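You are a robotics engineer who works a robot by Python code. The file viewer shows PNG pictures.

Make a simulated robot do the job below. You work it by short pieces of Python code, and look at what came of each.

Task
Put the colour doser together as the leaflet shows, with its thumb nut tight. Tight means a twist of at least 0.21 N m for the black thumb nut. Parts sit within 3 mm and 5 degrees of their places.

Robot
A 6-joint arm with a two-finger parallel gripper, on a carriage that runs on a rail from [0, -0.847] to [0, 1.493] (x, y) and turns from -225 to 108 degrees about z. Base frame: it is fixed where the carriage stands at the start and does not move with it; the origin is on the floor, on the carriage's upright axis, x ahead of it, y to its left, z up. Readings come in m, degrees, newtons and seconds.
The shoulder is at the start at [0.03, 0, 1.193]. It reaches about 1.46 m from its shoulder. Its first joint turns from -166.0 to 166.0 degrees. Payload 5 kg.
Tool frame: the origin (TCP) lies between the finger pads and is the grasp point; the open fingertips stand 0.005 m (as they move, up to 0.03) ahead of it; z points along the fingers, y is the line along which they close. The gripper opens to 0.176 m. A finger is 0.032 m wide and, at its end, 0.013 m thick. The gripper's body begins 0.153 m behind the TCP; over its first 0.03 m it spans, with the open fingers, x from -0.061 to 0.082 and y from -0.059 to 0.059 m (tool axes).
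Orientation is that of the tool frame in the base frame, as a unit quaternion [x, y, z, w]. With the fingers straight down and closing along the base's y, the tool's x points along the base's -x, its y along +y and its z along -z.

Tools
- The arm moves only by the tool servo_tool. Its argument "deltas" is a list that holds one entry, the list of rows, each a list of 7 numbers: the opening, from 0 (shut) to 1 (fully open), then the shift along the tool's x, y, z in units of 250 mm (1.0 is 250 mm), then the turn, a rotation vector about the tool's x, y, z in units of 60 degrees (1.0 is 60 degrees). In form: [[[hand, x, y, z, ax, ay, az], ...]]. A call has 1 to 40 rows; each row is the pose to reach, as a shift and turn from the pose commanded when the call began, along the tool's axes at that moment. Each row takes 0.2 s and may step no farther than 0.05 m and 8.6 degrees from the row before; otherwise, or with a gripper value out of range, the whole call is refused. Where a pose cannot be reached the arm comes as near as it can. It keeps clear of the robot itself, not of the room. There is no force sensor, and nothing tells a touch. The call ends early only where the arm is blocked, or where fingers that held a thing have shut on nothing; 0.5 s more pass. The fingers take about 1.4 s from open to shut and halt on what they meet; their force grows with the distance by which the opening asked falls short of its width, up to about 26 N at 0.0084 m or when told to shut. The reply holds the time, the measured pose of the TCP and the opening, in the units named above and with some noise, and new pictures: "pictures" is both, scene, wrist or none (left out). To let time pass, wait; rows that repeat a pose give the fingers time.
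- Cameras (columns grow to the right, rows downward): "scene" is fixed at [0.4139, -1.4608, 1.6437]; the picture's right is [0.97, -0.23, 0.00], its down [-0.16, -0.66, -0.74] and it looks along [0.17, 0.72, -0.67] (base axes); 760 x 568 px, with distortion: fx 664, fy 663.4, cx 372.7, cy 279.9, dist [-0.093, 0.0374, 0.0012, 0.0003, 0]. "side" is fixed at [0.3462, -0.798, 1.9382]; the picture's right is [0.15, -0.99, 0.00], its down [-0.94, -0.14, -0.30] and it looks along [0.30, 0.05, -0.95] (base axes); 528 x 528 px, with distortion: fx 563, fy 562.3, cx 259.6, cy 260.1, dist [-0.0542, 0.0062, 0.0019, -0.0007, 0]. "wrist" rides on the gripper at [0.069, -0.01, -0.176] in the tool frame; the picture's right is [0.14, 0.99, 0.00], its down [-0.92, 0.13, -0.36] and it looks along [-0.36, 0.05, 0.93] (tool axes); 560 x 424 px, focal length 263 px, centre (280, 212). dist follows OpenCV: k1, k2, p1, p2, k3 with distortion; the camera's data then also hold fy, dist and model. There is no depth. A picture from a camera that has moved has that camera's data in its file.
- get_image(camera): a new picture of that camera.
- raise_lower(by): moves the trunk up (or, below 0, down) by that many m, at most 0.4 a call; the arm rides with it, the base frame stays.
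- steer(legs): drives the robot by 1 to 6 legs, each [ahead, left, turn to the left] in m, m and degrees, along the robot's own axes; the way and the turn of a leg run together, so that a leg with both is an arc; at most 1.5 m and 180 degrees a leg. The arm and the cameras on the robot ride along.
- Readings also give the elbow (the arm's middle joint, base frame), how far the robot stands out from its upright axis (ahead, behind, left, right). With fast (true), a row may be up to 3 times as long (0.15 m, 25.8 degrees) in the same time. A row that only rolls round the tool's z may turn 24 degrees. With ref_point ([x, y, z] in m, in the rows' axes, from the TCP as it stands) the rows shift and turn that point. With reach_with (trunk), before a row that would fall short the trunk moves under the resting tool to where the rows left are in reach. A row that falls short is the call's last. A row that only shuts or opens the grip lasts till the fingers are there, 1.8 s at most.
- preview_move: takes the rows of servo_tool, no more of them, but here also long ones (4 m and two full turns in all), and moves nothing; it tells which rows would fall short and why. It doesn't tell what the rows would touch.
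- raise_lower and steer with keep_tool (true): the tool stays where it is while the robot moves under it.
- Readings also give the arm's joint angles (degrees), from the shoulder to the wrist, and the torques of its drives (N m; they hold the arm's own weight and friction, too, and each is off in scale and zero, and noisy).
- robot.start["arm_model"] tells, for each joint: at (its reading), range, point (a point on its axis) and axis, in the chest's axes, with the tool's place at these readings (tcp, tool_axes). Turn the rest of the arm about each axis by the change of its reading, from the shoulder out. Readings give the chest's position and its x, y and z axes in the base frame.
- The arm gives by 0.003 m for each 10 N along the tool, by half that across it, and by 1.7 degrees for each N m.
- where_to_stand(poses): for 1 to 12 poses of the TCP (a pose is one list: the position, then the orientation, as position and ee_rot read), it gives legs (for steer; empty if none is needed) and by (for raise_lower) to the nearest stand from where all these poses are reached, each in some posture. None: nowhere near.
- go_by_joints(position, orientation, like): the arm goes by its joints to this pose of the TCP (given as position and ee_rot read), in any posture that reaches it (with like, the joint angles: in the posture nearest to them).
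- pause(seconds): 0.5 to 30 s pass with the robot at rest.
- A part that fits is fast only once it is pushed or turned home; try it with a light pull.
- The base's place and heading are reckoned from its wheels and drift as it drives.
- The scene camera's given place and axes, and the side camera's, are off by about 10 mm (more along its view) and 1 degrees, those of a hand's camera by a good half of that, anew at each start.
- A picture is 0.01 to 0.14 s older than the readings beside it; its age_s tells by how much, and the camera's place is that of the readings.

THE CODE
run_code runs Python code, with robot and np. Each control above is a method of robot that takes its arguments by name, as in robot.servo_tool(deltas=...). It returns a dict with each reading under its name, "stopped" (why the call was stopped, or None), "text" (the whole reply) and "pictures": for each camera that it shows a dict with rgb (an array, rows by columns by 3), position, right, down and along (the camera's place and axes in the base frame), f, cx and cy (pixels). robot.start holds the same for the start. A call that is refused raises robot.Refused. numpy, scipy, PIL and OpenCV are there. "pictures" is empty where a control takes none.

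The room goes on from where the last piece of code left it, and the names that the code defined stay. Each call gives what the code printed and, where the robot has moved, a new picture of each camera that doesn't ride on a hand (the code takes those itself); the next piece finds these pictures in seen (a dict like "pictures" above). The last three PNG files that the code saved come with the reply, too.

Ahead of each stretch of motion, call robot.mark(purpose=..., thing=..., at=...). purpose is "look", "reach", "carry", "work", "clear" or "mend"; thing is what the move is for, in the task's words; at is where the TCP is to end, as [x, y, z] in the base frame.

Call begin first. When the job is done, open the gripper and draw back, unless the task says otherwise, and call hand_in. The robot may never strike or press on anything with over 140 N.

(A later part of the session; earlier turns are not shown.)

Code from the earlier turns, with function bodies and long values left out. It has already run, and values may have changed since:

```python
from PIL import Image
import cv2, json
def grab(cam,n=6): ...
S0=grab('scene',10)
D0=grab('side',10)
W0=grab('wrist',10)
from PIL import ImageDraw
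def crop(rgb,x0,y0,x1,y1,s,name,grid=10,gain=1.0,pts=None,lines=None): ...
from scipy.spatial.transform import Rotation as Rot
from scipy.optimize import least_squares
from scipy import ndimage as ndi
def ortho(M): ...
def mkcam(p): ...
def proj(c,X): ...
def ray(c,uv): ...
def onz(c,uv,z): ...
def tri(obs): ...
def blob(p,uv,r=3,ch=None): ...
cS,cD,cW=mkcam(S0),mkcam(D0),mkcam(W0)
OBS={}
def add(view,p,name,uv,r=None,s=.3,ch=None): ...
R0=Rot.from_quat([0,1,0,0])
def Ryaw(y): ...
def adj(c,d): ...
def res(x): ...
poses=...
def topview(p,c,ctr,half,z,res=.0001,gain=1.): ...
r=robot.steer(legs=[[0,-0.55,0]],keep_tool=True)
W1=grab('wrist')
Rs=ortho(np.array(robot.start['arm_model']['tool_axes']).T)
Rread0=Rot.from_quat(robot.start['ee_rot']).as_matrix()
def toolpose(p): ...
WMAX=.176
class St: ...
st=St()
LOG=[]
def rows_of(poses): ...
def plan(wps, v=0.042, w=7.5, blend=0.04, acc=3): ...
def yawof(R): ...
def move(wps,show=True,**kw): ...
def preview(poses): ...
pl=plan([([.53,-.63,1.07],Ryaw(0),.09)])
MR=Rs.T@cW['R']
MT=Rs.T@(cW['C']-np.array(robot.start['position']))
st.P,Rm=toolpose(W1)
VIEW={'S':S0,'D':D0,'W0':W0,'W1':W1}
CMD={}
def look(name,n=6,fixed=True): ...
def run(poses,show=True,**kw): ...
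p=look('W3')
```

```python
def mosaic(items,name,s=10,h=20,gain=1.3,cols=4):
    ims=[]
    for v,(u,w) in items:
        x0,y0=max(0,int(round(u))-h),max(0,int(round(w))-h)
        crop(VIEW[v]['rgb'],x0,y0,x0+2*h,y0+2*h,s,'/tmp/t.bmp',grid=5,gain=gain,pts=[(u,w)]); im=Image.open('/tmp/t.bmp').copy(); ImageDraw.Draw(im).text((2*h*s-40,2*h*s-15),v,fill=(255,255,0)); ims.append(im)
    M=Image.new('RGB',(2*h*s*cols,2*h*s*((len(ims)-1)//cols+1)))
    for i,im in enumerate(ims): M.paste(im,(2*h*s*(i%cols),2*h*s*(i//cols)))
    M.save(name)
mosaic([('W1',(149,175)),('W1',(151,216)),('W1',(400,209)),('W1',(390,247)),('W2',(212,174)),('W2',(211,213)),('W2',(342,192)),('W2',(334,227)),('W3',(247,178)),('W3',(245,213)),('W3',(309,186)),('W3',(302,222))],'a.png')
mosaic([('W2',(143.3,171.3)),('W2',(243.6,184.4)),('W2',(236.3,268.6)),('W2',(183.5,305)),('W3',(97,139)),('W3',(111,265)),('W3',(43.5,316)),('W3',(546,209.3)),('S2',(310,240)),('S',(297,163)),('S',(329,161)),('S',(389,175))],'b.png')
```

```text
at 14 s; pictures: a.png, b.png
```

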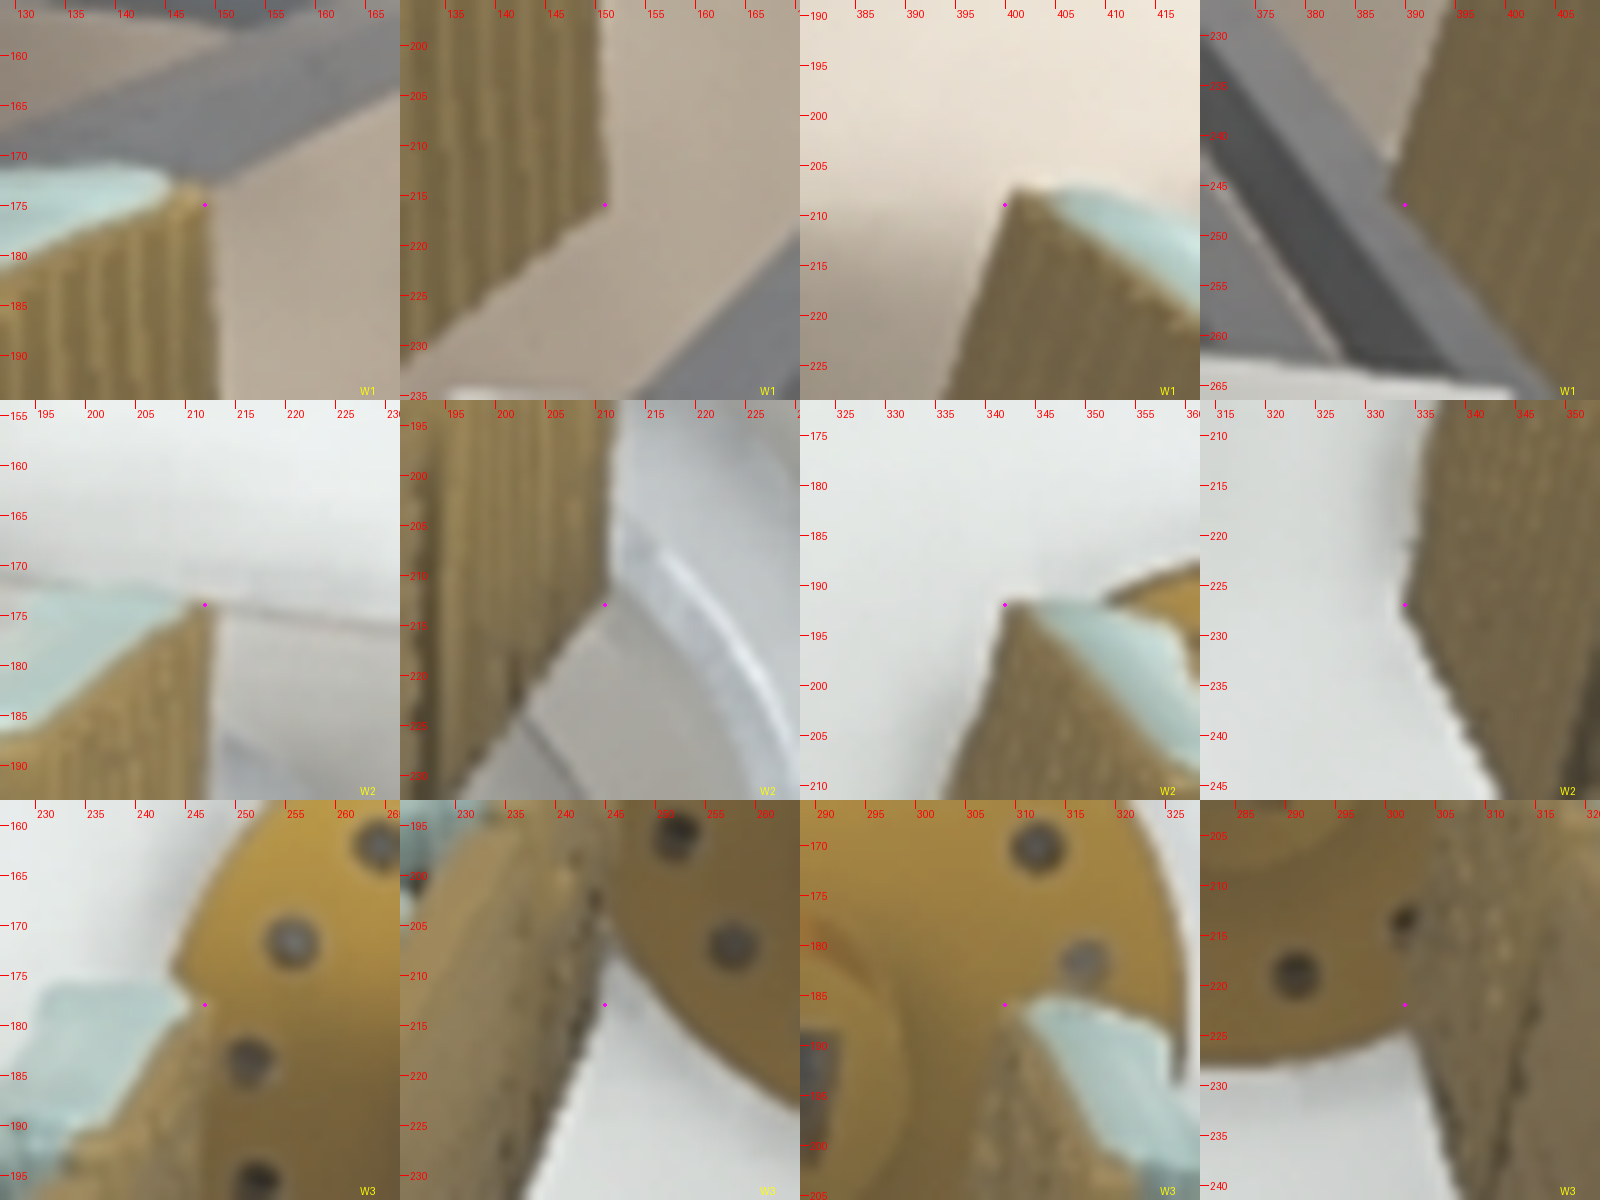

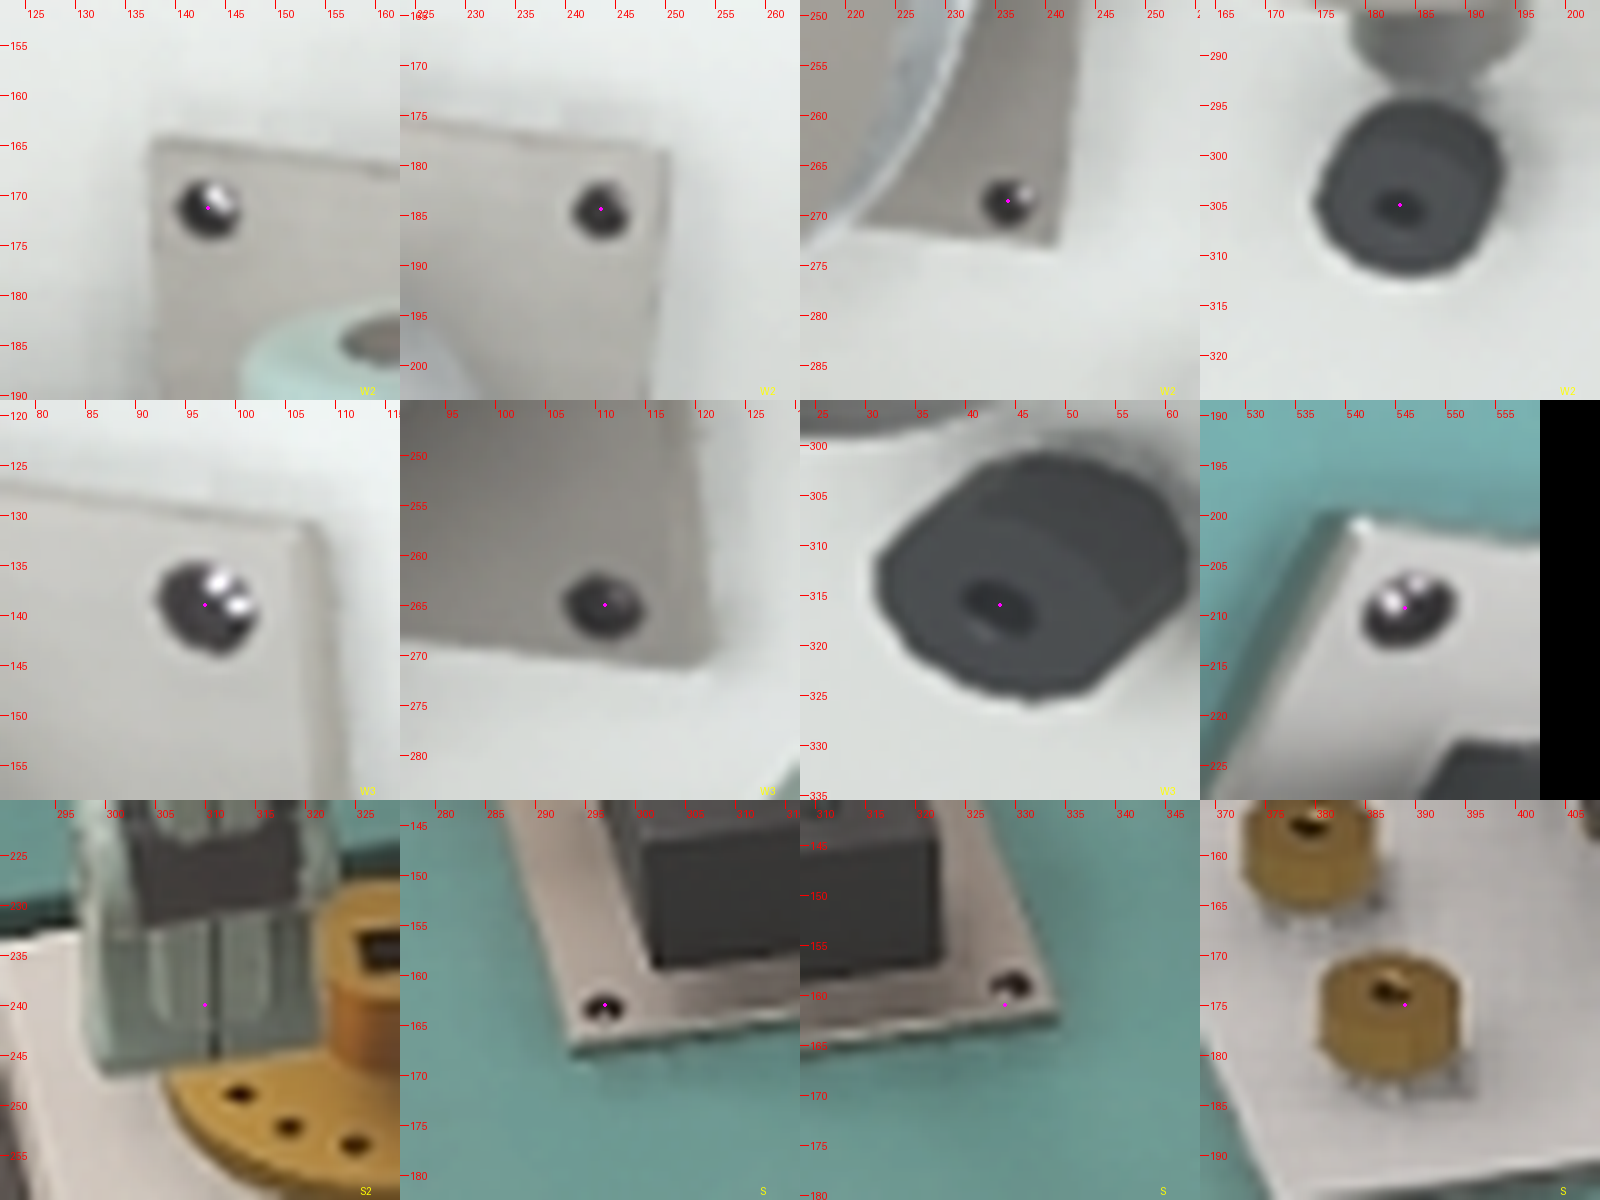

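```python
PAR={}; PRI={}
def par(n,v,s=None):
    PAR[n]=np.atleast_1d(np.array(v,float))
    if s is not None: PRI[n]=(PAR[n].copy(),np.ones_like(PAR[n])*s)
sg=np.array([.006,.006,.012,.01,.01,.01])
par('cS',np.zeros(6),sg); par('cD',np.zeros(6),sg); par('cW',np.zeros(6),sg*.55)
TP={}
def addview(v,s=(.0004,.0007)):
    TP[v]=toolpose(VIEW[v]); par('e'+v,np.zeros(6),np.repeat(s,3))
addview('W0',(.005,.005))
for v in('W1','W2','W3'): addview(v)
def tp(v,Q=None):
    Q=Q or PAR; v='W'+v[1:]; P,R=TP[v]; e=Q['e'+v]; return P+e[:3],cv2.Rodrigues(e[3:].copy())[0]@R
def mount(Q=None):
    Q=Q or PAR; return adj(dict(cW,C=MT,R=MR),Q['cW'])
def cam(v,Q=None):
    Q=Q or PAR
    if v[0]=='S': return adj(cS,Q['cS'])
    if v[0]=='D': return adj(cD,Q['cD'])
    m=mount(Q); P,R=tp(v,Q); return dict(m,C=P+R@m['C'],R=R@m['R'])
TERMS={}
def solve(free=None,verbose=True):
    for n in {k[1] for k in OBS}:
        o=[(cam(v),OBS[(v,m)][0]) for (v,m) in OBS if m==n]
        if n not in PAR and len(o)>1: par(n,tri(o))
    keys=list(PAR) if free is None else free; idx=np.r_[0,np.cumsum([len(PAR[k]) for k in keys])]
    byv={}
    for (v,n),(uv,s) in OBS.items():
        if n in PAR: byv.setdefault(v,[]).append((n,uv,s))
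    byv={v:([a[0] for a in L],np.array([a[1] for a in L]),np.array([a[2] for a in L])[:,None]) for v,L in byv.items()}
    def parts(x):
        Q=dict(PAR); Q.update({k:x[idx[i]:idx[i+1]] for i,k in enumerate(keys)}); cc={}
        def C(v):
            v=v if v[0]=='W' else v[0]
            if v not in cc: cc[v]=cam(v,Q)
            return cc[v]
        out={}
        for v,(ns,uv,s) in byv.items(): out['pts'+v]=((proj(C(v),np.array([Q[n] for n in ns]))-uv)/s).ravel()
        for k,f in TERMS.items(): out[k]=np.ravel(f(Q,C))
        out['pri']=np.concatenate([(Q[k]-m)/s for k,(m,s) in PRI.items()])
        return out
    s=least_squares(lambda x:np.concatenate(list(parts(x).values())),np.concatenate([PAR[k] for k in keys]),loss='soft_l1',f_scale=2,x_scale='jac',max_nfev=25)
    cov=np.linalg.pinv(s.jac.T@s.jac); sd=np.sqrt(np.diag(cov))
    for i,k in enumerate(keys): PAR[k]=s.x[idx[i]:idx[i+1]].copy(); SD[k]=sd[idx[i]:idx[i+1]]
    if verbose: print({k:(round(float(np.sqrt((v**2).mean())),2),round(float(abs(v).max()),1)) for k,v in parts(s.x).items()})
SD={}
def A(v,n,uv,r=None,s=.3,ch=None): add(v,VIEW[v],n,uv,r,s,ch)
for n,r_,ch in(('sNL',2.6,None),('sNR',2.6,None),('oN',2,0),('oF',2,0),('nut',2.2,None)): A('W1',n,OBS[('W0',n)][0]+[.5,1],r_,.35,ch)
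A('W2','sNR',(143.4,171.3));A('W2','sNL',(243.6,184.4));A('W2','sFL',(236.3,268.7));A('W2','nut',(183.5,305),3.6);A('W2','oN',(48,169.7),4,ch=0);A('W2','oF',(53,185.2),4,ch=0)
A('W3','sNL',(97.1,139.2));A('W3','sFL',(111,265.1));A('W3','nut',(43.5,316.3));A('W3','tN',(546.3,209.4));A('W3','tF',(515.4,267.2),s=.5);A('W2','tN',(545.3,230),s=.5);A('W2','tF',(523.8,270),s=.5)
A('S','tN',(296.8,163.3));A('S','tF',(328.6,159.2));A('S','bn',(387.5,173.8));A('W2','bn',(481,322.7),s=.5);A('W3','bn',(456.2,340),s=.5)
A('W2','f1',(201.2,15.8),2.5,.4);A('W2','f2',(423.3,50.7),2.5,.4);A('W2','f3',(528.8,67.6),2.5,.4);A('W3','f2',(407.8,19.6),2.5,.4);A('W3','f3',(527,38.7),2.5,.4)
TERMS['flat']=lambda Q,C:np.array([Q['sNL'][2]-Q['sNR'][2],Q['sFR'][2]-Q['sNR'][2],Q['sFL'][2]-Q['sNR'][2],Q['oN'][2]-Q['oF'][2],Q['pL'][2]-Q['pR'][2]])/.0002
# disc holes
def ring(c,r,ph,n):
    a=np.radians(ph)+np.arange(n)*2*np.pi/n; return np.asarray(c)+np.stack([r*np.cos(a),r*np.sin(a),0*a],1)
A('W3','dsq',(284.7,194.7),s=.3)
solve()
hs={'W3':[(255.6,171.7),(264.5,162),(276.9,156.4),(290.4,156.1),(302.9,161.1),(312.2,170.2),(251.4,183.6),(252.2,196),(257.8,207),(267.1,215),(278.7,219.1),(291.1,218.8)],
 'S':[(314.5,235.8),(311.5,240.1),(311,244.6),(313.5,248.9),(318.4,252.2),(325,254),(332.4,253.9),(339.3,252.2),(344.5,248.8),(347.5,244.4),(347.5,240),(344.8,235.6),(340,232.6)]}
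c0=PAR['dsq']-[0,0,.019]; q=onz(cam('W3'),np.array(hs['W3']),c0[2])-c0; ph=np.degrees(np.angle(np.exp(16j*np.arctan2(q[:,1],q[:,0])).sum()))/16; print(ph,np.hypot(q[:,0],q[:,1]).mean())
par('disc',[*c0,np.hypot(q[:,0],q[:,1]).mean(),ph])
for v,r_ in(('W3',4),('S',2.2)):
    uv=np.array([blob(VIEW[v],u,r_,0) for u in hs[v]]); d=PAR['disc']; pr=proj(cam(v),ring(d[:3],d[3],d[4],16)); ii=np.linalg.norm(uv[:,None]-pr[None],axis=2).argmin(1)
    TERMS['disc'+v]=lambda Q,C,v=v,uv=uv,ii=ii:(proj(C(v),ring(Q['disc'][:3],Q['disc'][3],Q['disc'][4],16)[ii])-uv)/.25
TERMS['hub']=lambda Q,C:(Q['disc'][:2]-Q['dsq'][:2])/.0001
# fingertips
par('fw',[.0155],.001); par('tipW1',[.005],.0005); par('tipW2',[.025],.01); par('tipW3',[.029],.002); par('fgap',[0],.0005); par('fth',[.013],.002)
def tips(v,g,Q):
    P,R=tp(v,Q); w=Q['fw'][0]; z=Q['tipW'+v[1:]][0]; h=g/2+Q['fgap'][0]
    return P+np.array([[w,-h,z],[-w,-h,z],[w,h,z],[-w,h,z],[0,-h-Q['fth'][0],z]])@R.T
def fing(v,g,d,s=.5):
    ii=list(d); uv=np.array([d[i] for i in ii]); TERMS['fing'+v]=lambda Q,C:(proj(C(v),tips(v,g,Q)[ii])-uv)/s
fing('W1',.1764,{0:(149.4,173.2),1:(151.4,215.8),2:(400.8,207.1),3:(388.1,245.8)})
fing('W2',.0999,{0:(213.1,173.6),1:(211.6,211.2),2:(341.8,191.4),3:(333.7,227.2)})
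fing('W3',.0476,{0:(247.6,177.3),2:(308.6,185.8)},.8)
fing('S3',.0476,{2:(314.3,213.6),4:(329.9,232.6)}); fing('S2',.0999,{4:(311,245.6)})
solve()
for k in PAR: print(k,PAR[k],'+-',SD[k])
d=PAR['dsq']; Image.fromarray(topview(VIEW['W3'],cam('W3'),d,.02,d[2],.00005,1.8)).save('a.png')
```

```text
{'ptsS': (5.93, 29.7), 'ptsD': (0.41, 0.8), 'ptsW0': (0.51, 1.7), 'ptsW1': (0.84, 1.2), 'ptsW2': (1.41, 5.1), 'ptsW3': (0.77, 2.0), 'flat': (0.26, 0.5), 'pri': (0.99, 5.0)}
-1.829885992018078 0.032586233387269355
{'ptsS': (7.19, 39.4), 'ptsD': (0.27, 0.8), 'ptsW0': (0.31, 0.6), 'ptsW1': (0.46, 1.0), 'ptsW2': (0.76, 3.0), 'ptsW3': (0.62, 2.2), 'flat': (0.13, 0.2), 'discW3': (0.54, 1.4), 'discS': (0.43, 0.9), 'hub': (0.08, 0.1), 'fingW1': (0.31, 0.5), 'fingW2': (0.45, 0.7), 'fingW3': (0.25, 0.4), 'fingS3': (0.44, 0.8), 'fingS2': (0.22, 0.3), 'pri': (0.44, 1.4)}
cS [ 0.0061  0.0015  0.0085  0.0022  0.014  -0.0016] +- [0.0025 0.0029 0.0031 0.0026 0.0023 0.0026]
cD [ 0.0005  0.0008  0.0042 -0.0012 -0.0025 -0.0043] +- [0.0048 0.0046 0.0029 0.0042 0.0044 0.0023]
cW [ 0.0041 -0.0001  0.0046 -0.0018  0.0016 -0.0008] +- [0.0005 0.0004 0.0008 0.0019 0.0021 0.0015]
eW0 [-0.0008  0.0008  0.0018  0.0035 -0.0015 -0.0005] +- [0.0018 0.0021 0.0021 0.0037 0.0038 0.0028]
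eW1 [ 0.     -0.      0.0001  0.     -0.0002 -0.0001] +- [0.0004 0.0004 0.0004 0.0007 0.0007 0.0007]
eW2 [-0.0002  0.0002  0.0001  0.0002  0.0003  0.0001] +- [0.0003 0.0003 0.0003 0.0006 0.0007 0.0006]
eW3 [ 0.0001 -0.0001 -0.0002 -0.0003 -0.0001 -0.    ] +- [0.0004 0.0004 0.0004 0.0007 0.0007 0.0006]
f2 [ 0.1593 -0.1409  0.0432] +- [0.0065 0.0087 0.0211]
sFL [ 0.6995 -0.7055  0.8657] +- [0.0008 0.0007 0.0011]
gsq [ 0.7686 -0.8832  0.8841] +- [0.0014 0.0013 0.002 ]
sFR [ 0.6997 -0.8473  0.8657] +- [0.0009 0.001  0.0011]
oF [ 0.5929 -0.9712  0.8725] +- [0.0009 0.0011 0.0012]
pR [ 0.5766 -0.7872  0.9506] +- [0.0013 0.0015 0.0019]
bn [ 0.7631 -0.2576  0.8538] +- [0.0017 0.0024 0.0026]
f3 [0.1624 0.2854 0.0523] +- [0.0081 0.0211 0.0267]
sNR [ 0.5576 -0.8474  0.8657] +- [0.0007 0.0008 0.0011]
nut [ 0.7763 -0.7865  0.876 ] +- [0.0009 0.0009 0.0012]
tip [ 0.6279 -0.7766  0.991 ] +- [0.0015 0.0015 0.0023]
pL [ 0.5769 -0.7654  0.9506] +- [0.0013 0.0015 0.0019]
knob [ 0.7877 -1.0311  0.893 ] +- [0.0015 0.0015 0.0021]
tF [ 0.6319 -0.2591  0.88  ] +- [0.0015 0.0036 0.0032]
dsq [ 0.5817 -0.5203  0.8864] +- [0.0005 0.0004 0.0013]
tN [ 0.5634 -0.2593  0.8802] +- [0.0012 0.0048 0.0042]
oN [ 0.5711 -0.9744  0.8725] +- [0.0008 0.0011 0.0012]
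sNL [ 0.5575 -0.7055  0.8657] +- [0.0006 0.0006 0.0011]
disc [ 0.5817 -0.5203  0.8681  0.0338 -2.0017] +- [0.0005 0.0004 0.0012 0.0001 0.1548]
fw [0.0157] +- [0.0002]
tipW1 [0.005] +- [0.0005]
tipW2 [0.0265] +- [0.0008]
tipW3 [0.0287] +- [0.001]
fgap [0.0002] +- [0.0003]
fth [0.0124] +- [0.0013]
at 14 s; pictures: a.png
```

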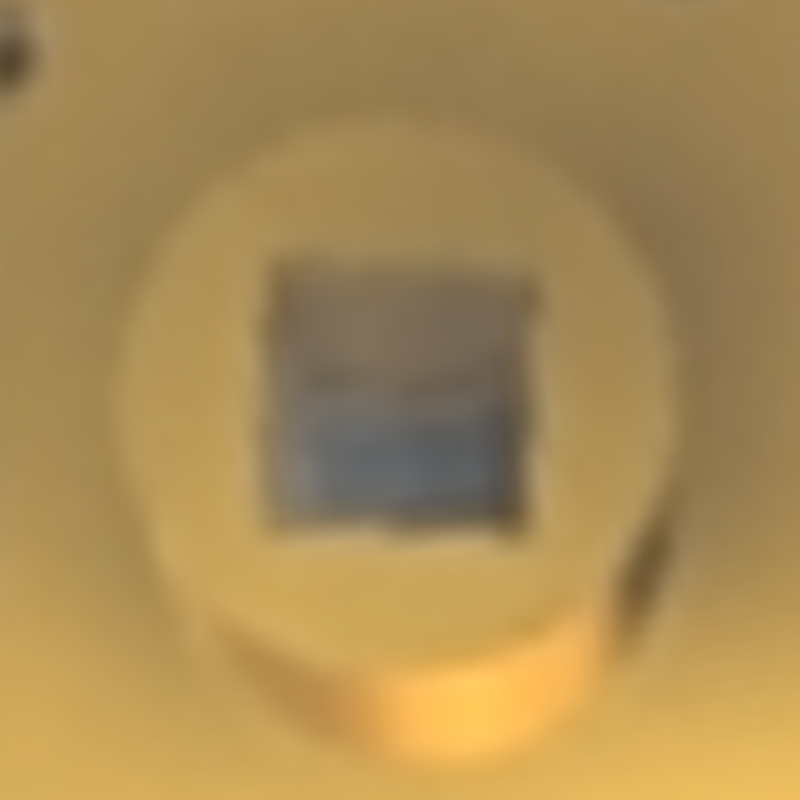

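```python
for (v,n),(uv,s_) in list(OBS.items()):
    if n in PAR:
        e=proj(cam(v),PAR[n])-uv
        if np.linalg.norm(e)>3: print('drop',v,n,e); del OBS[(v,n)]
solve()
for k in('cW','disc','dsq','tipW3','tipW2','sNL'): print(k,PAR[k],'+-',SD[k])
d=PAR['disc']
assert np.linalg.norm(d[:3]-[.5817,-.5203,.8681])<.003
G=np.array([d[0],d[1],d[2]+.003+.0295])
robot.mark(purpose='reach',thing='brass dosing disc',at=G.tolist())
move([(G+[0,0,.028],Ryaw(-2),None),(G,None,None)],v=.02,blend=.01)
p=look('W4',3); crop(p['rgb'],200,110,360,270,6,'a.png')
run([(st.P,st.R,0.)])
p=look('W5'); crop(p['rgb'],200,110,360,270,6,'b.png'); crop(VIEW['S5']['rgb'],280,170,380,280,9,'c.png',gain=1.4)
```

```text
drop S bn [  0.1423 -11.8062]
{'ptsS': (0.31, 0.8), 'ptsD': (0.23, 0.6), 'ptsW0': (0.26, 0.5), 'ptsW1': (0.36, 0.7), 'ptsW2': (0.33, 0.7), 'ptsW3': (0.23, 0.5), 'flat': (0.1, 0.2), 'discW3': (0.51, 1.4), 'discS': (0.3, 0.6), 'hub': (0.07, 0.1), 'fingW1': (0.3, 0.5), 'fingW2': (0.48, 0.9), 'fingW3': (0.24, 0.4), 'fingS3': (0.37, 0.5), 'fingS2': (0.36, 0.5), 'pri': (0.45, 1.4)}
cW [ 0.0037 -0.0002  0.0045 -0.0019  0.0034 -0.0004] +- [0.0005 0.0004 0.0008 0.0018 0.002  0.0015]
disc [ 0.5819 -0.5201  0.8674  0.0338 -2.0324] +- [0.0005 0.0004 0.0012 0.0001 0.1545]
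dsq [ 0.5819 -0.5201  0.8859] +- [0.0005 0.0004 0.0013]
tipW3 [0.0292] +- [0.001]
tipW2 [0.0264] +- [0.0008]
sNL [ 0.5574 -0.7052  0.8657] +- [0.0006 0.0006 0.0011]
t 15.9 cmd [ 0.5819 -0.5201  0.8999] err mm [ 1. -1. -0.] rot err [-0.23  0.23 -0.06] grip 0.0476 q [4.9, 36.8, 0.0, 132.5, -0.6, 10.9, -2.5] tq [-5.96, -52.31, 5.7, -10.87, -0.06, -0.76, -1.03] chest [0.0001, -0.4709, 1.1915]
W4 cam-derived TCP [ 0.583  -0.5218  0.8996] minus cmd mm [ 1.06 -1.73 -0.32] rpy [-0.16  0.15 -2.11]
t 16.8 cmd [ 0.5819 -0.5201  0.8999] err mm [ 1.  -1.2 -0.2] rot err [-0.23  0.23 -0.06] grip 0.0277 q [4.9, 36.8, 0.0, 132.6, -0.6, 10.9, -2.6] tq [-4.19, -50.29, 5.45, -11.96, -0.56, -0.82, -1.36] chest [0.0002, -0.4709, 1.1914]
W5 cam-derived TCP [ 0.583  -0.5219  0.8994] minus cmd mm [ 1.11 -1.82 -0.5 ] rpy [-0.15  0.14 -2.11]
at 17 s; pictures: scene, side, a.png, b.png, c.png
```

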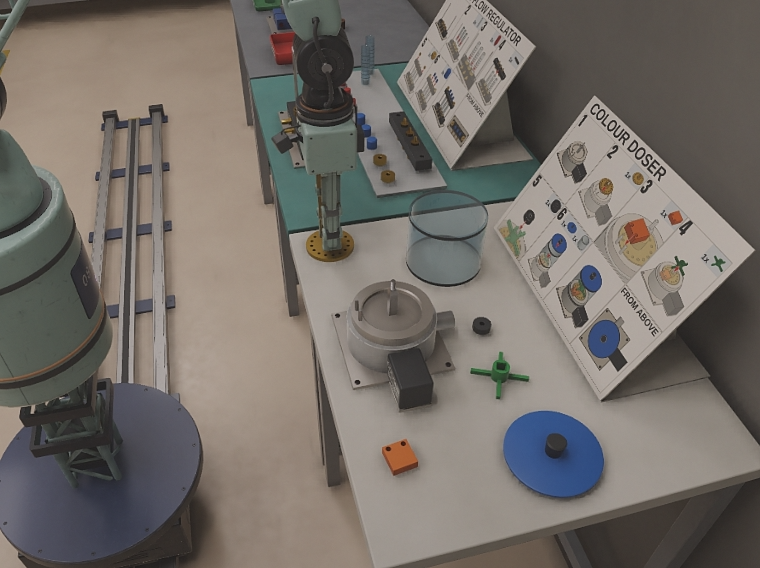

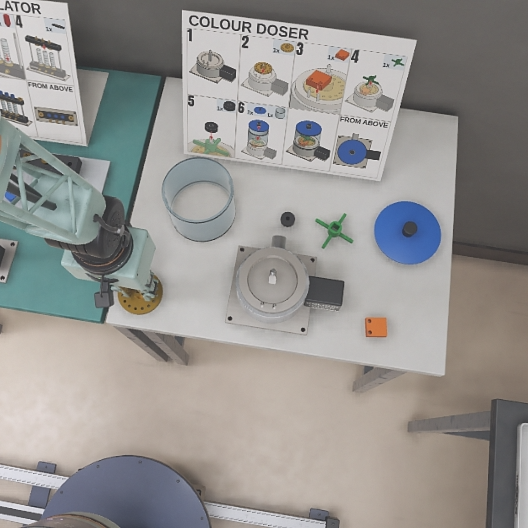

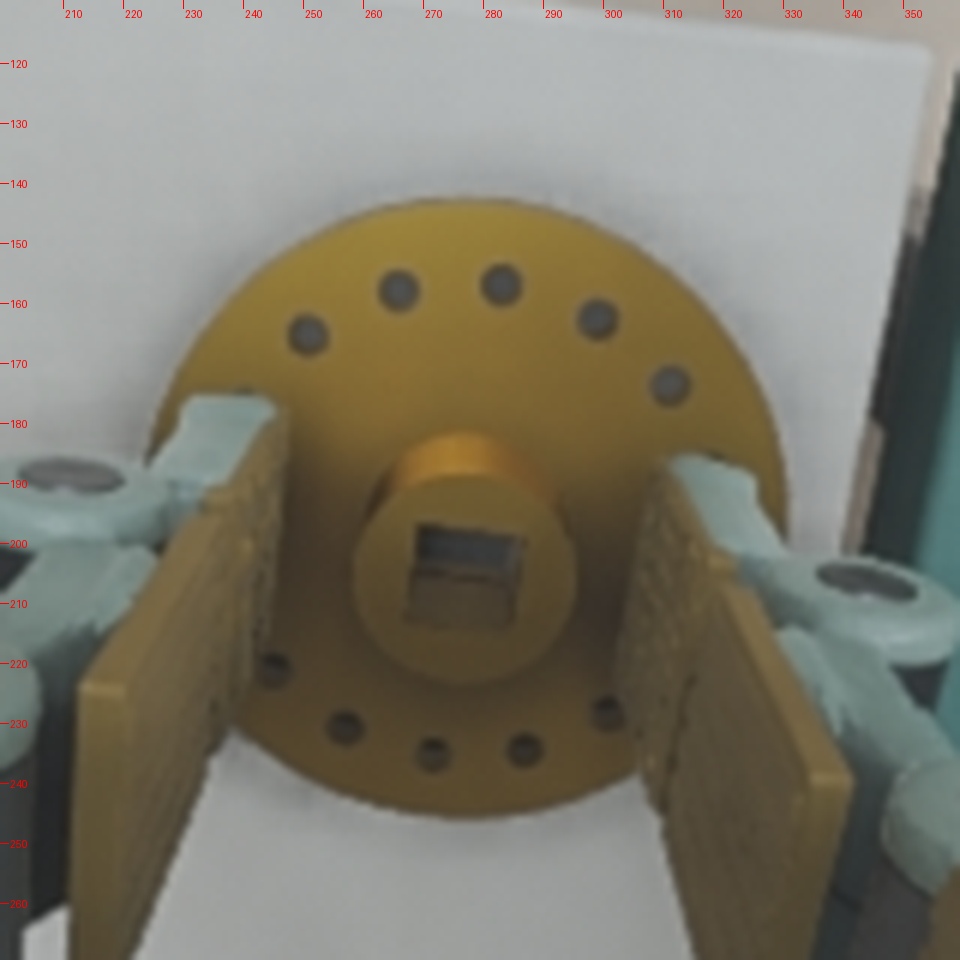

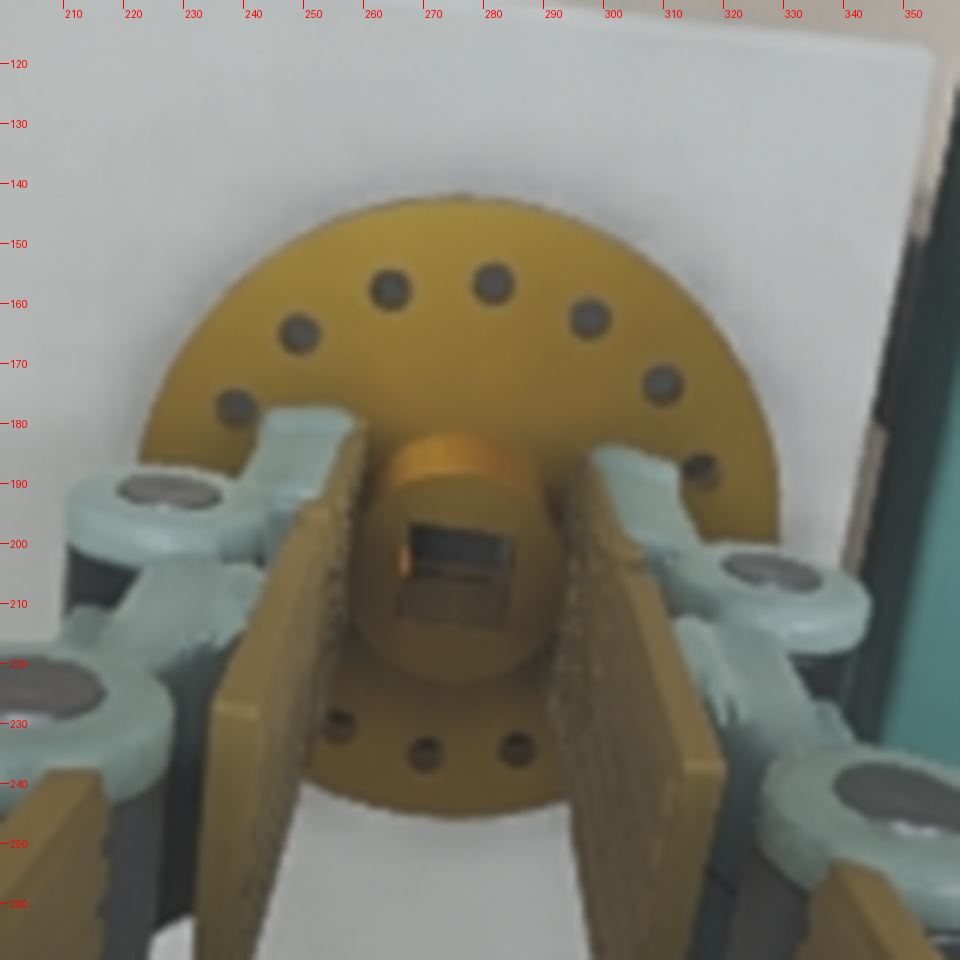

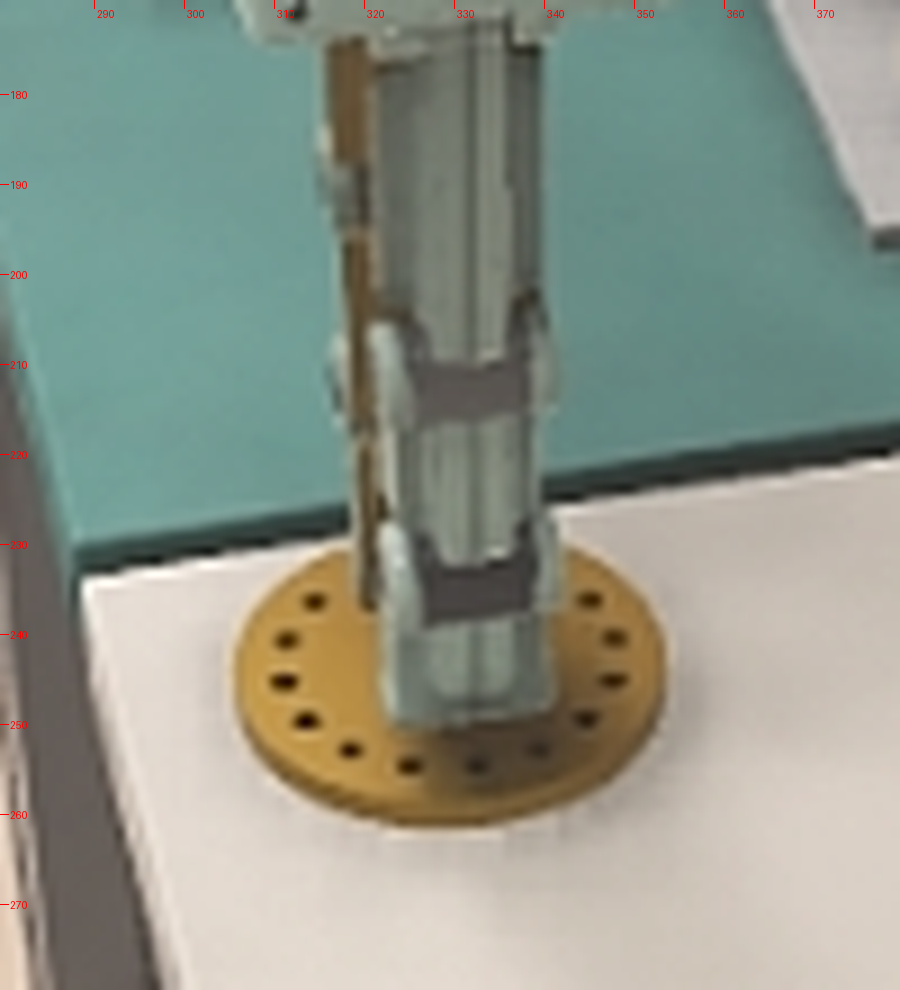

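```python
robot.mark(purpose='carry',thing='brass dosing disc',at=[.628,-.776,.965])
move([([.584,-.525,.99],None,None),([.612,-.68,1.05],Ryaw(3),None)],blend=.06)
p=look('W6',8); crop(p['rgb'],0,0,560,424,3,'a.png',grid=20); crop(p['rgb'],110,95,270,255,8,'b.png')
```

```text
t 18.9 cmd [ 0.612 -0.68   1.05 ] err mm [ 2.4 -3.  -1. ] rot err [-0.    0.11 -0.25] grip 0.0277 q [19.6, 26.5, 0.0, 120.9, -0.1, 32.8, -22.5] tq [-4.66, -52.89, 1.48, -18.29, 0.23, -0.77, -1.12] chest [0.0005, -0.4708, 1.1914]
W6 cam-derived TCP [ 0.6146 -0.6814  1.0491] minus cmd mm [ 2.58 -1.36 -0.85] rpy [-0.01  0.21  2.76]
at 19 s; pictures: scene, side, a.png, b.png
```

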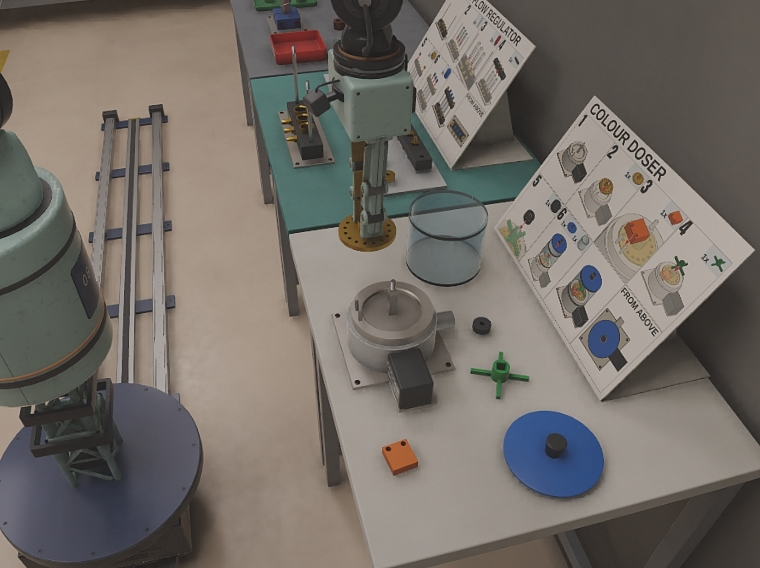

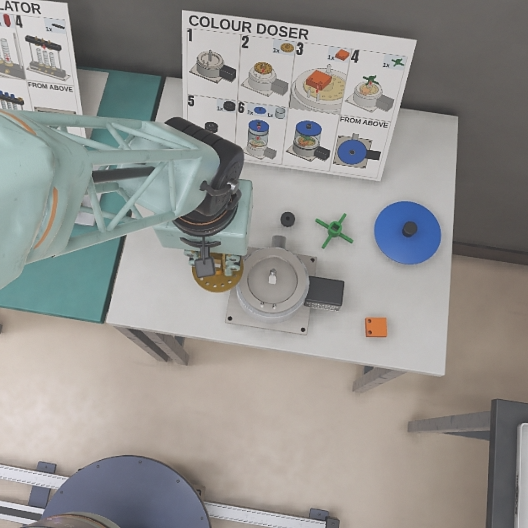

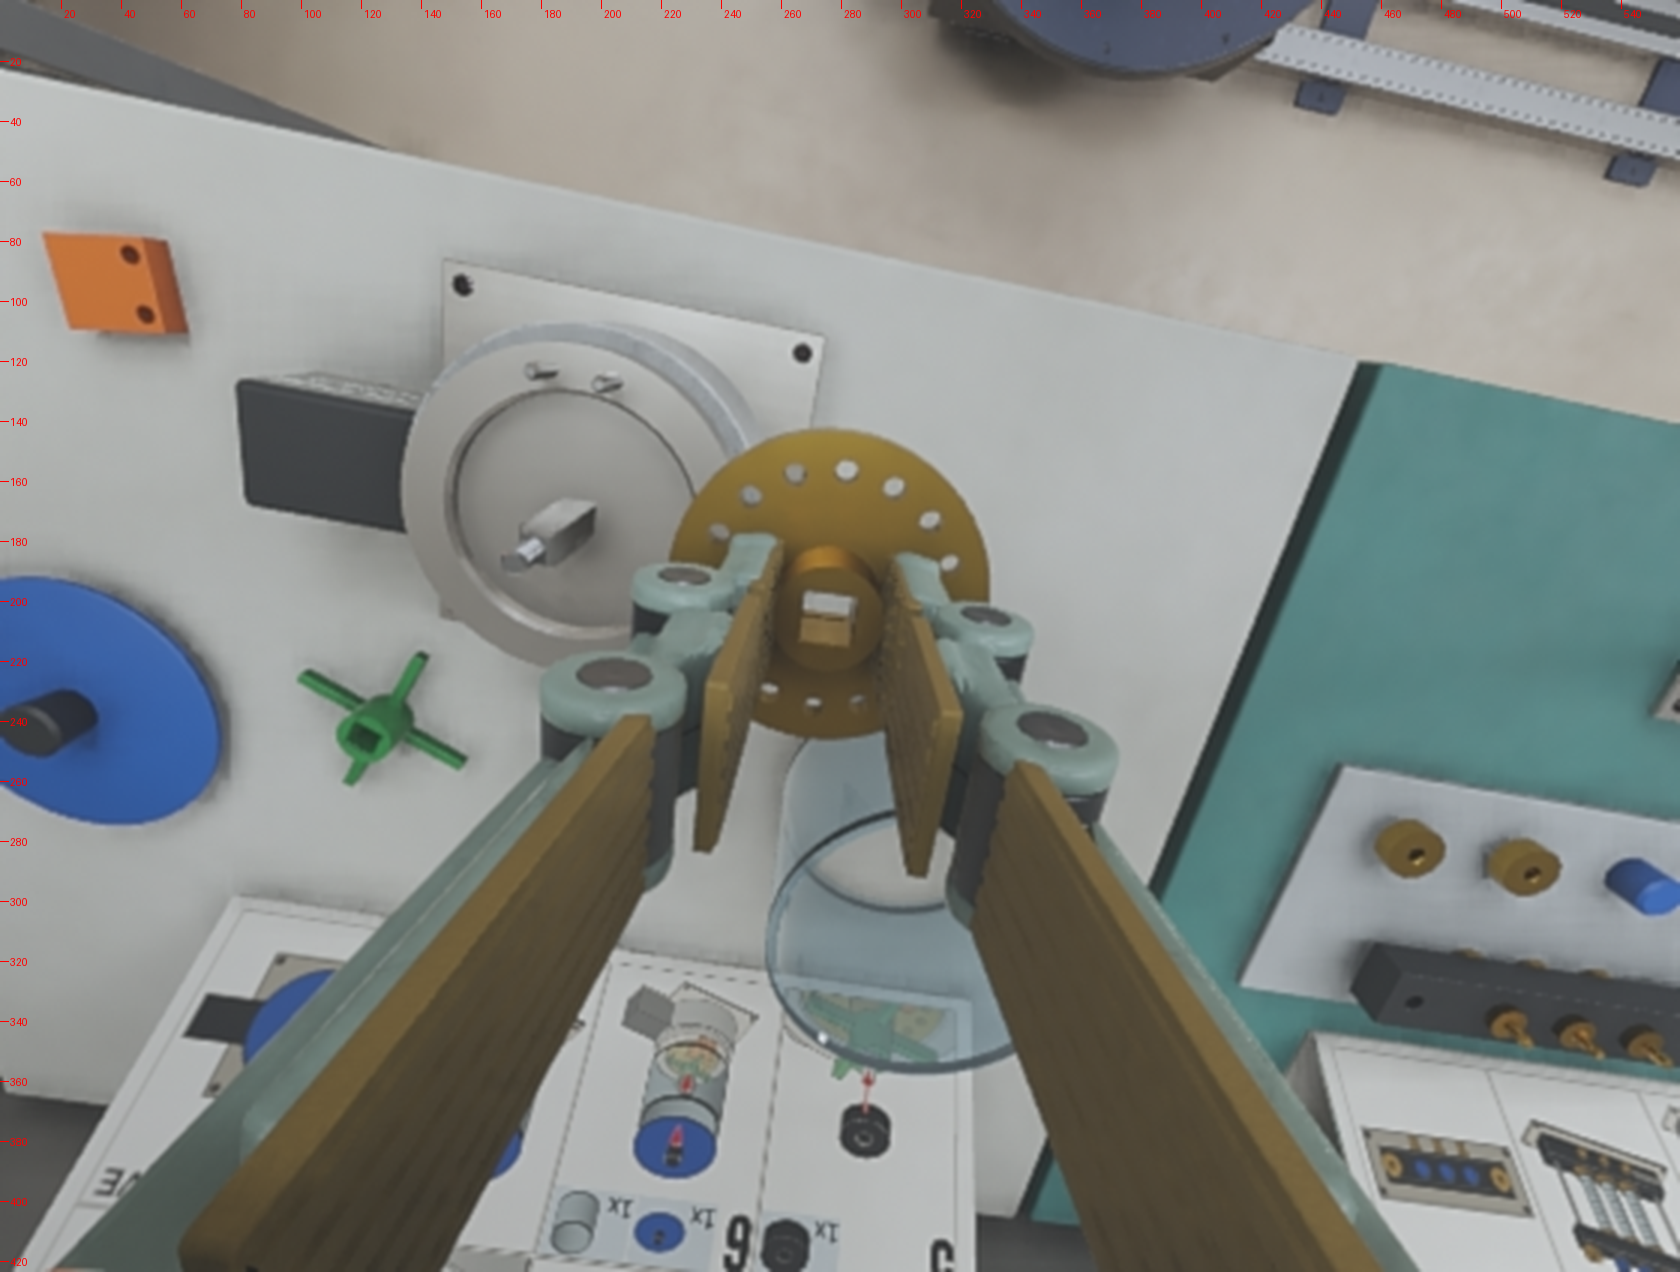

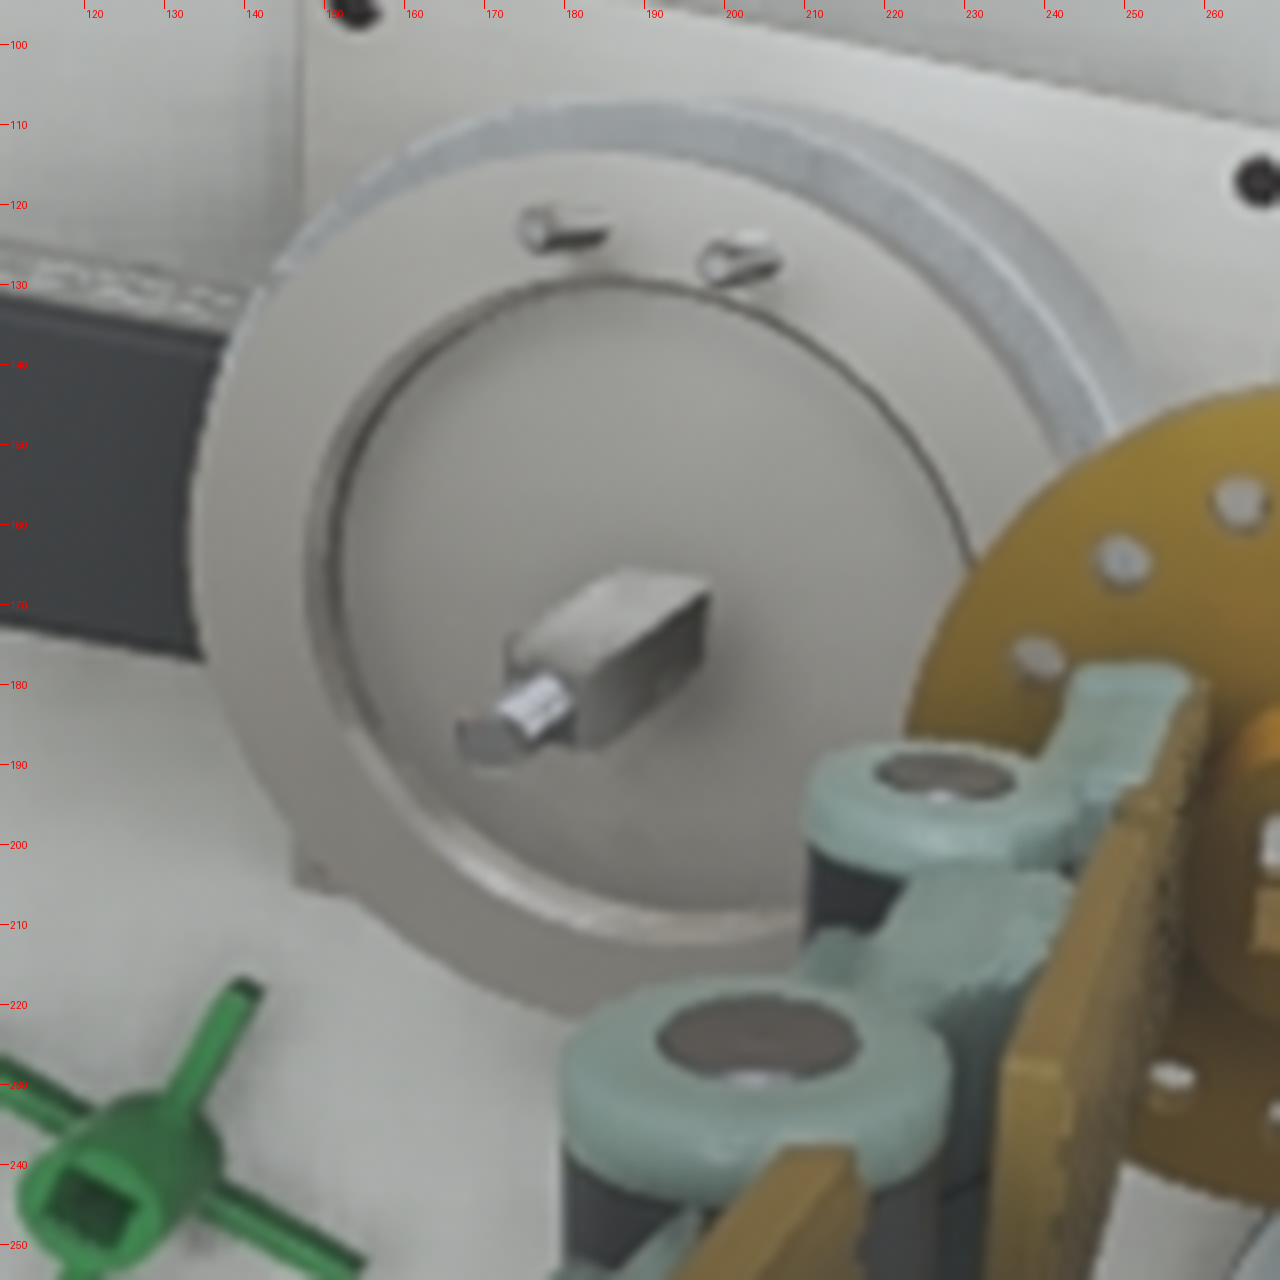

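```python
for k in [k for k in OBS if k[1]=='bn']: del OBS[k]
del PAR['bn']
addview('W4'); addview('W6')
def holes(v,uvs,r_,fn,key,inv=False,ch=0,s=.25):
    p=VIEW[v] if not inv else dict(f32=255-VIEW[v]['f32'])
    uv=np.array([blob(p,u,r_,ch) for u in uvs]); pr=proj(cam(v),fn(PAR)); ii=np.linalg.norm(uv[:,None]-pr[None],axis=2).argmin(1)
    TERMS[key+v]=lambda Q,C:(proj(C(v),fn(Q)[ii])-uv)/s
holes('W4',[(250.8,165.3),(266,157.8),(283,157),(299,162.7),(311.2,173.8),(257,230.8),(271.7,235.2),(287,234.5)],5,lambda Q:ring(Q['disc'][:3],Q['disc'][3],Q['disc'][4],16),'disc')
A('W4','dsq',(276.9,205.7))
A('W6','sNR',(153.8,94.5));A('W6','sNL',(266.9,117.2));A('W6','oN',(42.9,84.2),4.5,ch=0);A('W6','oF',(48,104.4),4.5,ch=0);A('W6','gsq',(120.8,245.2));A('W6','knob',(10.7,242.7),s=.7)
A('W6','tip',(170.8,187));A('W6','pL',(199.4,127.7),s=.4);A('W6','pR',(176.6,123.2),s=.4);A('W6','f2',(439.7,32),2.5,.4);A('W6','f3',(543.5,56),2.5,.4)
def edges(v,fn,key,rng=2.,ch=None,sign=0,s=.4,thr=3,keep=None):
    # fn(Q)->(N,3) dense curve; finds edges along its normals
    g=VIEW[v]['f32']; g=g.mean(2) if ch is None else g@np.array(ch,float)
    uv=proj(cam(v),fn(PAR)); t=np.gradient(uv,axis=0); t/=np.linalg.norm(t,axis=1,keepdims=True); n=np.stack([-t[:,1],t[:,0]],1)
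    o=np.arange(-rng-.5,rng+.51,.1); q=uv[:,None]+n[:,None]*o[None,:,None]
    pr=sum(ndi.map_coordinates(g,[q[...,1]+k*t[:,1:2],q[...,0]+k*t[:,0:1]],order=3,mode='nearest') for k in(-1,0,1))/3
    dg=pr[:,10:]-pr[:,:-10]; dg=abs(dg) if sign==0 else dg*sign; j=dg.argmax(1); ok=(dg.max(1)>thr)&(j>0)&(j<dg.shape[1]-1)
    if keep is not None: ok&=keep(uv)
    e=(uv+n*o[5:-5][j][:,None])[ok]; nn=n[ok]
    TERMS[key+v]=lambda Q,C:((proj(C(v),fn(Q)[ok])-e)*nn).sum(1)/s
    return e
solve()
par('ax',np.mean([PAR[k][:2] for k in('sNL','sNR','sFL','sFR')],0)); print(PAR['ax'],PAR['tip'],PAR['pL'],PAR['pR'])
TERMS['axis']=lambda Q,C:np.r_[np.mean([Q[k][:2] for k in('sNL','sNR','sFL','sFR')],0)-Q['ax'],Q['tip'][:2]-Q['ax']]/.0001
# top face circle from hand-picked points
pk={'W6':[(133,163),(185,113.3),(242,151),(180,221.5),(150,125.2)],'S':[(392,280.3),(393,338.7),(350.3,308),(434.5,308)]}
def f(x): return np.concatenate([np.linalg.norm(onz(cam(v),np.array(u),x[0])[:,:2]-PAR['ax'],axis=1)-x[1] for v,u in pk.items()])
s=least_squares(f,[.937,.063]); print(s.x,s.fun); par('top',s.x)
topc=lambda Q:ring([*Q['ax'],Q['top'][0]],Q['top'][1],0,90)
e6=edges('W6',topc,'top',keep=lambda u:((u[:,1]<148)|(u[:,0]<176))); eS=edges('S',topc,'top',1.5,keep=lambda u:abs(u[:,0]-392)>5)
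# disc in hand (tool frame): centre, phase
par('dh',[0,0,.032,0],[.01,.01,.001,10])
def inhand(v,Q,X): P,R=tp(v,Q); return P+X@R.T
addview('W5'); 
holes('W5',[(249.4,165),(264.6,157.7),(281.7,156.7),(297.8,162.5),(309.9,173.7),(270.4,235.2),(285.8,234.4)],5,lambda Q:inhand('W5',Q,ring(Q['dh'][:3],Q['disc'][3],Q['dh'][3],16)),'dh',s=1)
holes('W6',[(250,164.4),(264.6,157),(281.8,156),(297.4,161.7),(309.7,173),(239.2,176.6)],5.5,lambda Q:inhand('W6',Q,ring(Q['dh'][:3],Q['disc'][3],Q['dh'][3],16)),'dh',inv=True,ch=2,s=1)
par('dr',[.042]); rim=lambda v:(lambda Q:inhand(v,Q,ring(Q['dh'][:3],Q['dr'][0],0,90)))
ed=edges('W6',rim('W6'),'rim',3,ch=[0,0,1],thr=15,keep=lambda u:(u[:,1]<184)|((u[:,1]>240)&(abs(u[:,0]-272)<18)))
solve()
for k in('cW','ax','top','tip','pL','pR','dh','dr','disc','eW2','eW3','eW4','eW6','oN','oF','gsq','nut','knob'): print(k,PAR[k],'+-',SD[k])
crop(VIEW['W6']['rgb'],120,95,340,255,6,'b.png',pts=np.r_[e6,ed])
zt=PAR['top'][0]
Image.fromarray(np.vstack([np.hstack([topview(VIEW[v],cam(v),PAR['ax'],.02,z,.00008,1.3) for v in('W6','S','D')]) for z in(zt-.006,PAR['tip'][2]-.018)])).save('a.png')
```

```text
{'ptsS': (0.35, 0.7), 'ptsD': (0.26, 0.6), 'ptsW0': (0.32, 0.8), 'ptsW1': (0.33, 0.7), 'ptsW2': (0.38, 0.7), 'ptsW3': (0.33, 0.7), 'ptsW4': (0.39, 0.5), 'ptsW6': (0.33, 0.9), 'flat': (0.09, 0.1), 'discW3': (0.51, 1.5), 'discS': (0.33, 0.6), 'hub': (0.09, 0.1), 'fingW1': (0.26, 0.4), 'fingW2': (0.46, 0.8), 'fingW3': (0.21, 0.3), 'fingS3': (0.36, 0.6), 'fingS2': (0.39, 0.4), 'discW4': (0.54, 1.4), 'pri': (0.58, 1.5)}
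[ 0.6287 -0.7763] [ 0.629  -0.776   0.9903] [ 0.5771 -0.7653  0.9508] [ 0.577  -0.7874  0.9508]
[0.9336 0.0623] [-0.0003 -0.0006  0.0008 -0.0006 -0.0009 -0.     -0.0005 -0.      0.0021]
{'ptsS': (0.36, 0.9), 'ptsD': (0.24, 0.5), 'ptsW0': (0.32, 0.8), 'ptsW1': (0.34, 0.6), 'ptsW2': (0.38, 0.7), 'ptsW3': (0.32, 0.7), 'ptsW4': (0.41, 0.6), 'ptsW6': (0.39, 0.9), 'flat': (0.11, 0.2), 'discW3': (0.51, 1.4), 'discS': (0.34, 0.7), 'hub': (0.08, 0.1), 'fingW1': (0.26, 0.4), 'fingW2': (0.47, 0.9), 'fingW3': (0.24, 0.3), 'fingS3': (0.39, 0.7), 'fingS2': (0.63, 0.6), 'discW4': (0.53, 1.4), 'axis': (0.18, 0.3), 'topW6': (1.38, 5.5), 'topS': (0.66, 3.5), 'dhW5': (0.18, 0.5), 'dhW6': (1.29, 3.8), 'rimW6': (0.28, 0.8), 'pri': (0.55, 1.6)}
cW [ 0.0037 -0.0003  0.0044 -0.0026  0.0031 -0.0008] +- [0.0004 0.0004 0.0008 0.0014 0.0016 0.0014]
ax [ 0.6289 -0.7762] +- [0.0005 0.0005]
top [0.9335 0.062 ] +- [0.0009 0.0001]
tip [ 0.6289 -0.7762  0.9898] +- [0.0005 0.0005 0.001 ]
pL [ 0.5771 -0.7652  0.9508] +- [0.0006 0.0006 0.0013]
pR [ 0.577  -0.7873  0.9508] +- [0.0006 0.0006 0.0013]
dh [ 0.0008 -0.0001  0.0319 -0.0049] +- [0.0004 0.0002 0.0009 0.4074]
dr [0.0437] +- [0.0002]
disc [ 0.5822 -0.5204  0.8672  0.0338 -2.0844] +- [0.0004 0.0003 0.0009 0.0001 0.1191]
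eW2 [-0.      0.0001 -0.0002 -0.0002  0.0005  0.0007] +- [0.0003 0.0003 0.0003 0.0006 0.0007 0.0007]
eW3 [ 0.0005 -0.0003 -0.0005 -0.0002 -0.0004 -0.0003] +- [0.0003 0.0003 0.0004 0.0006 0.0006 0.0006]
eW4 [ 0.0001  0.0005  0.0003  0.     -0.0001  0.0001] +- [0.0003 0.0003 0.0004 0.0007 0.0007 0.0007]
eW6 [-0.0007 -0.0002  0.0003  0.0005  0.0001 -0.0002] +- [0.0003 0.0003 0.0004 0.0006 0.0006 0.0006]
oN [ 0.5713 -0.9738  0.8725] +- [0.0007 0.0008 0.001 ]
oF [ 0.5932 -0.9705  0.8725] +- [0.0007 0.0008 0.001 ]
gsq [ 0.7688 -0.8827  0.883 ] +- [0.001  0.0009 0.0013]
nut [ 0.7766 -0.7863  0.8756] +- [0.0007 0.0006 0.001 ]
knob [ 0.7885 -1.0301  0.8911] +- [0.0011 0.0011 0.0014]
at 19 s; pictures: b.png, a.png
```

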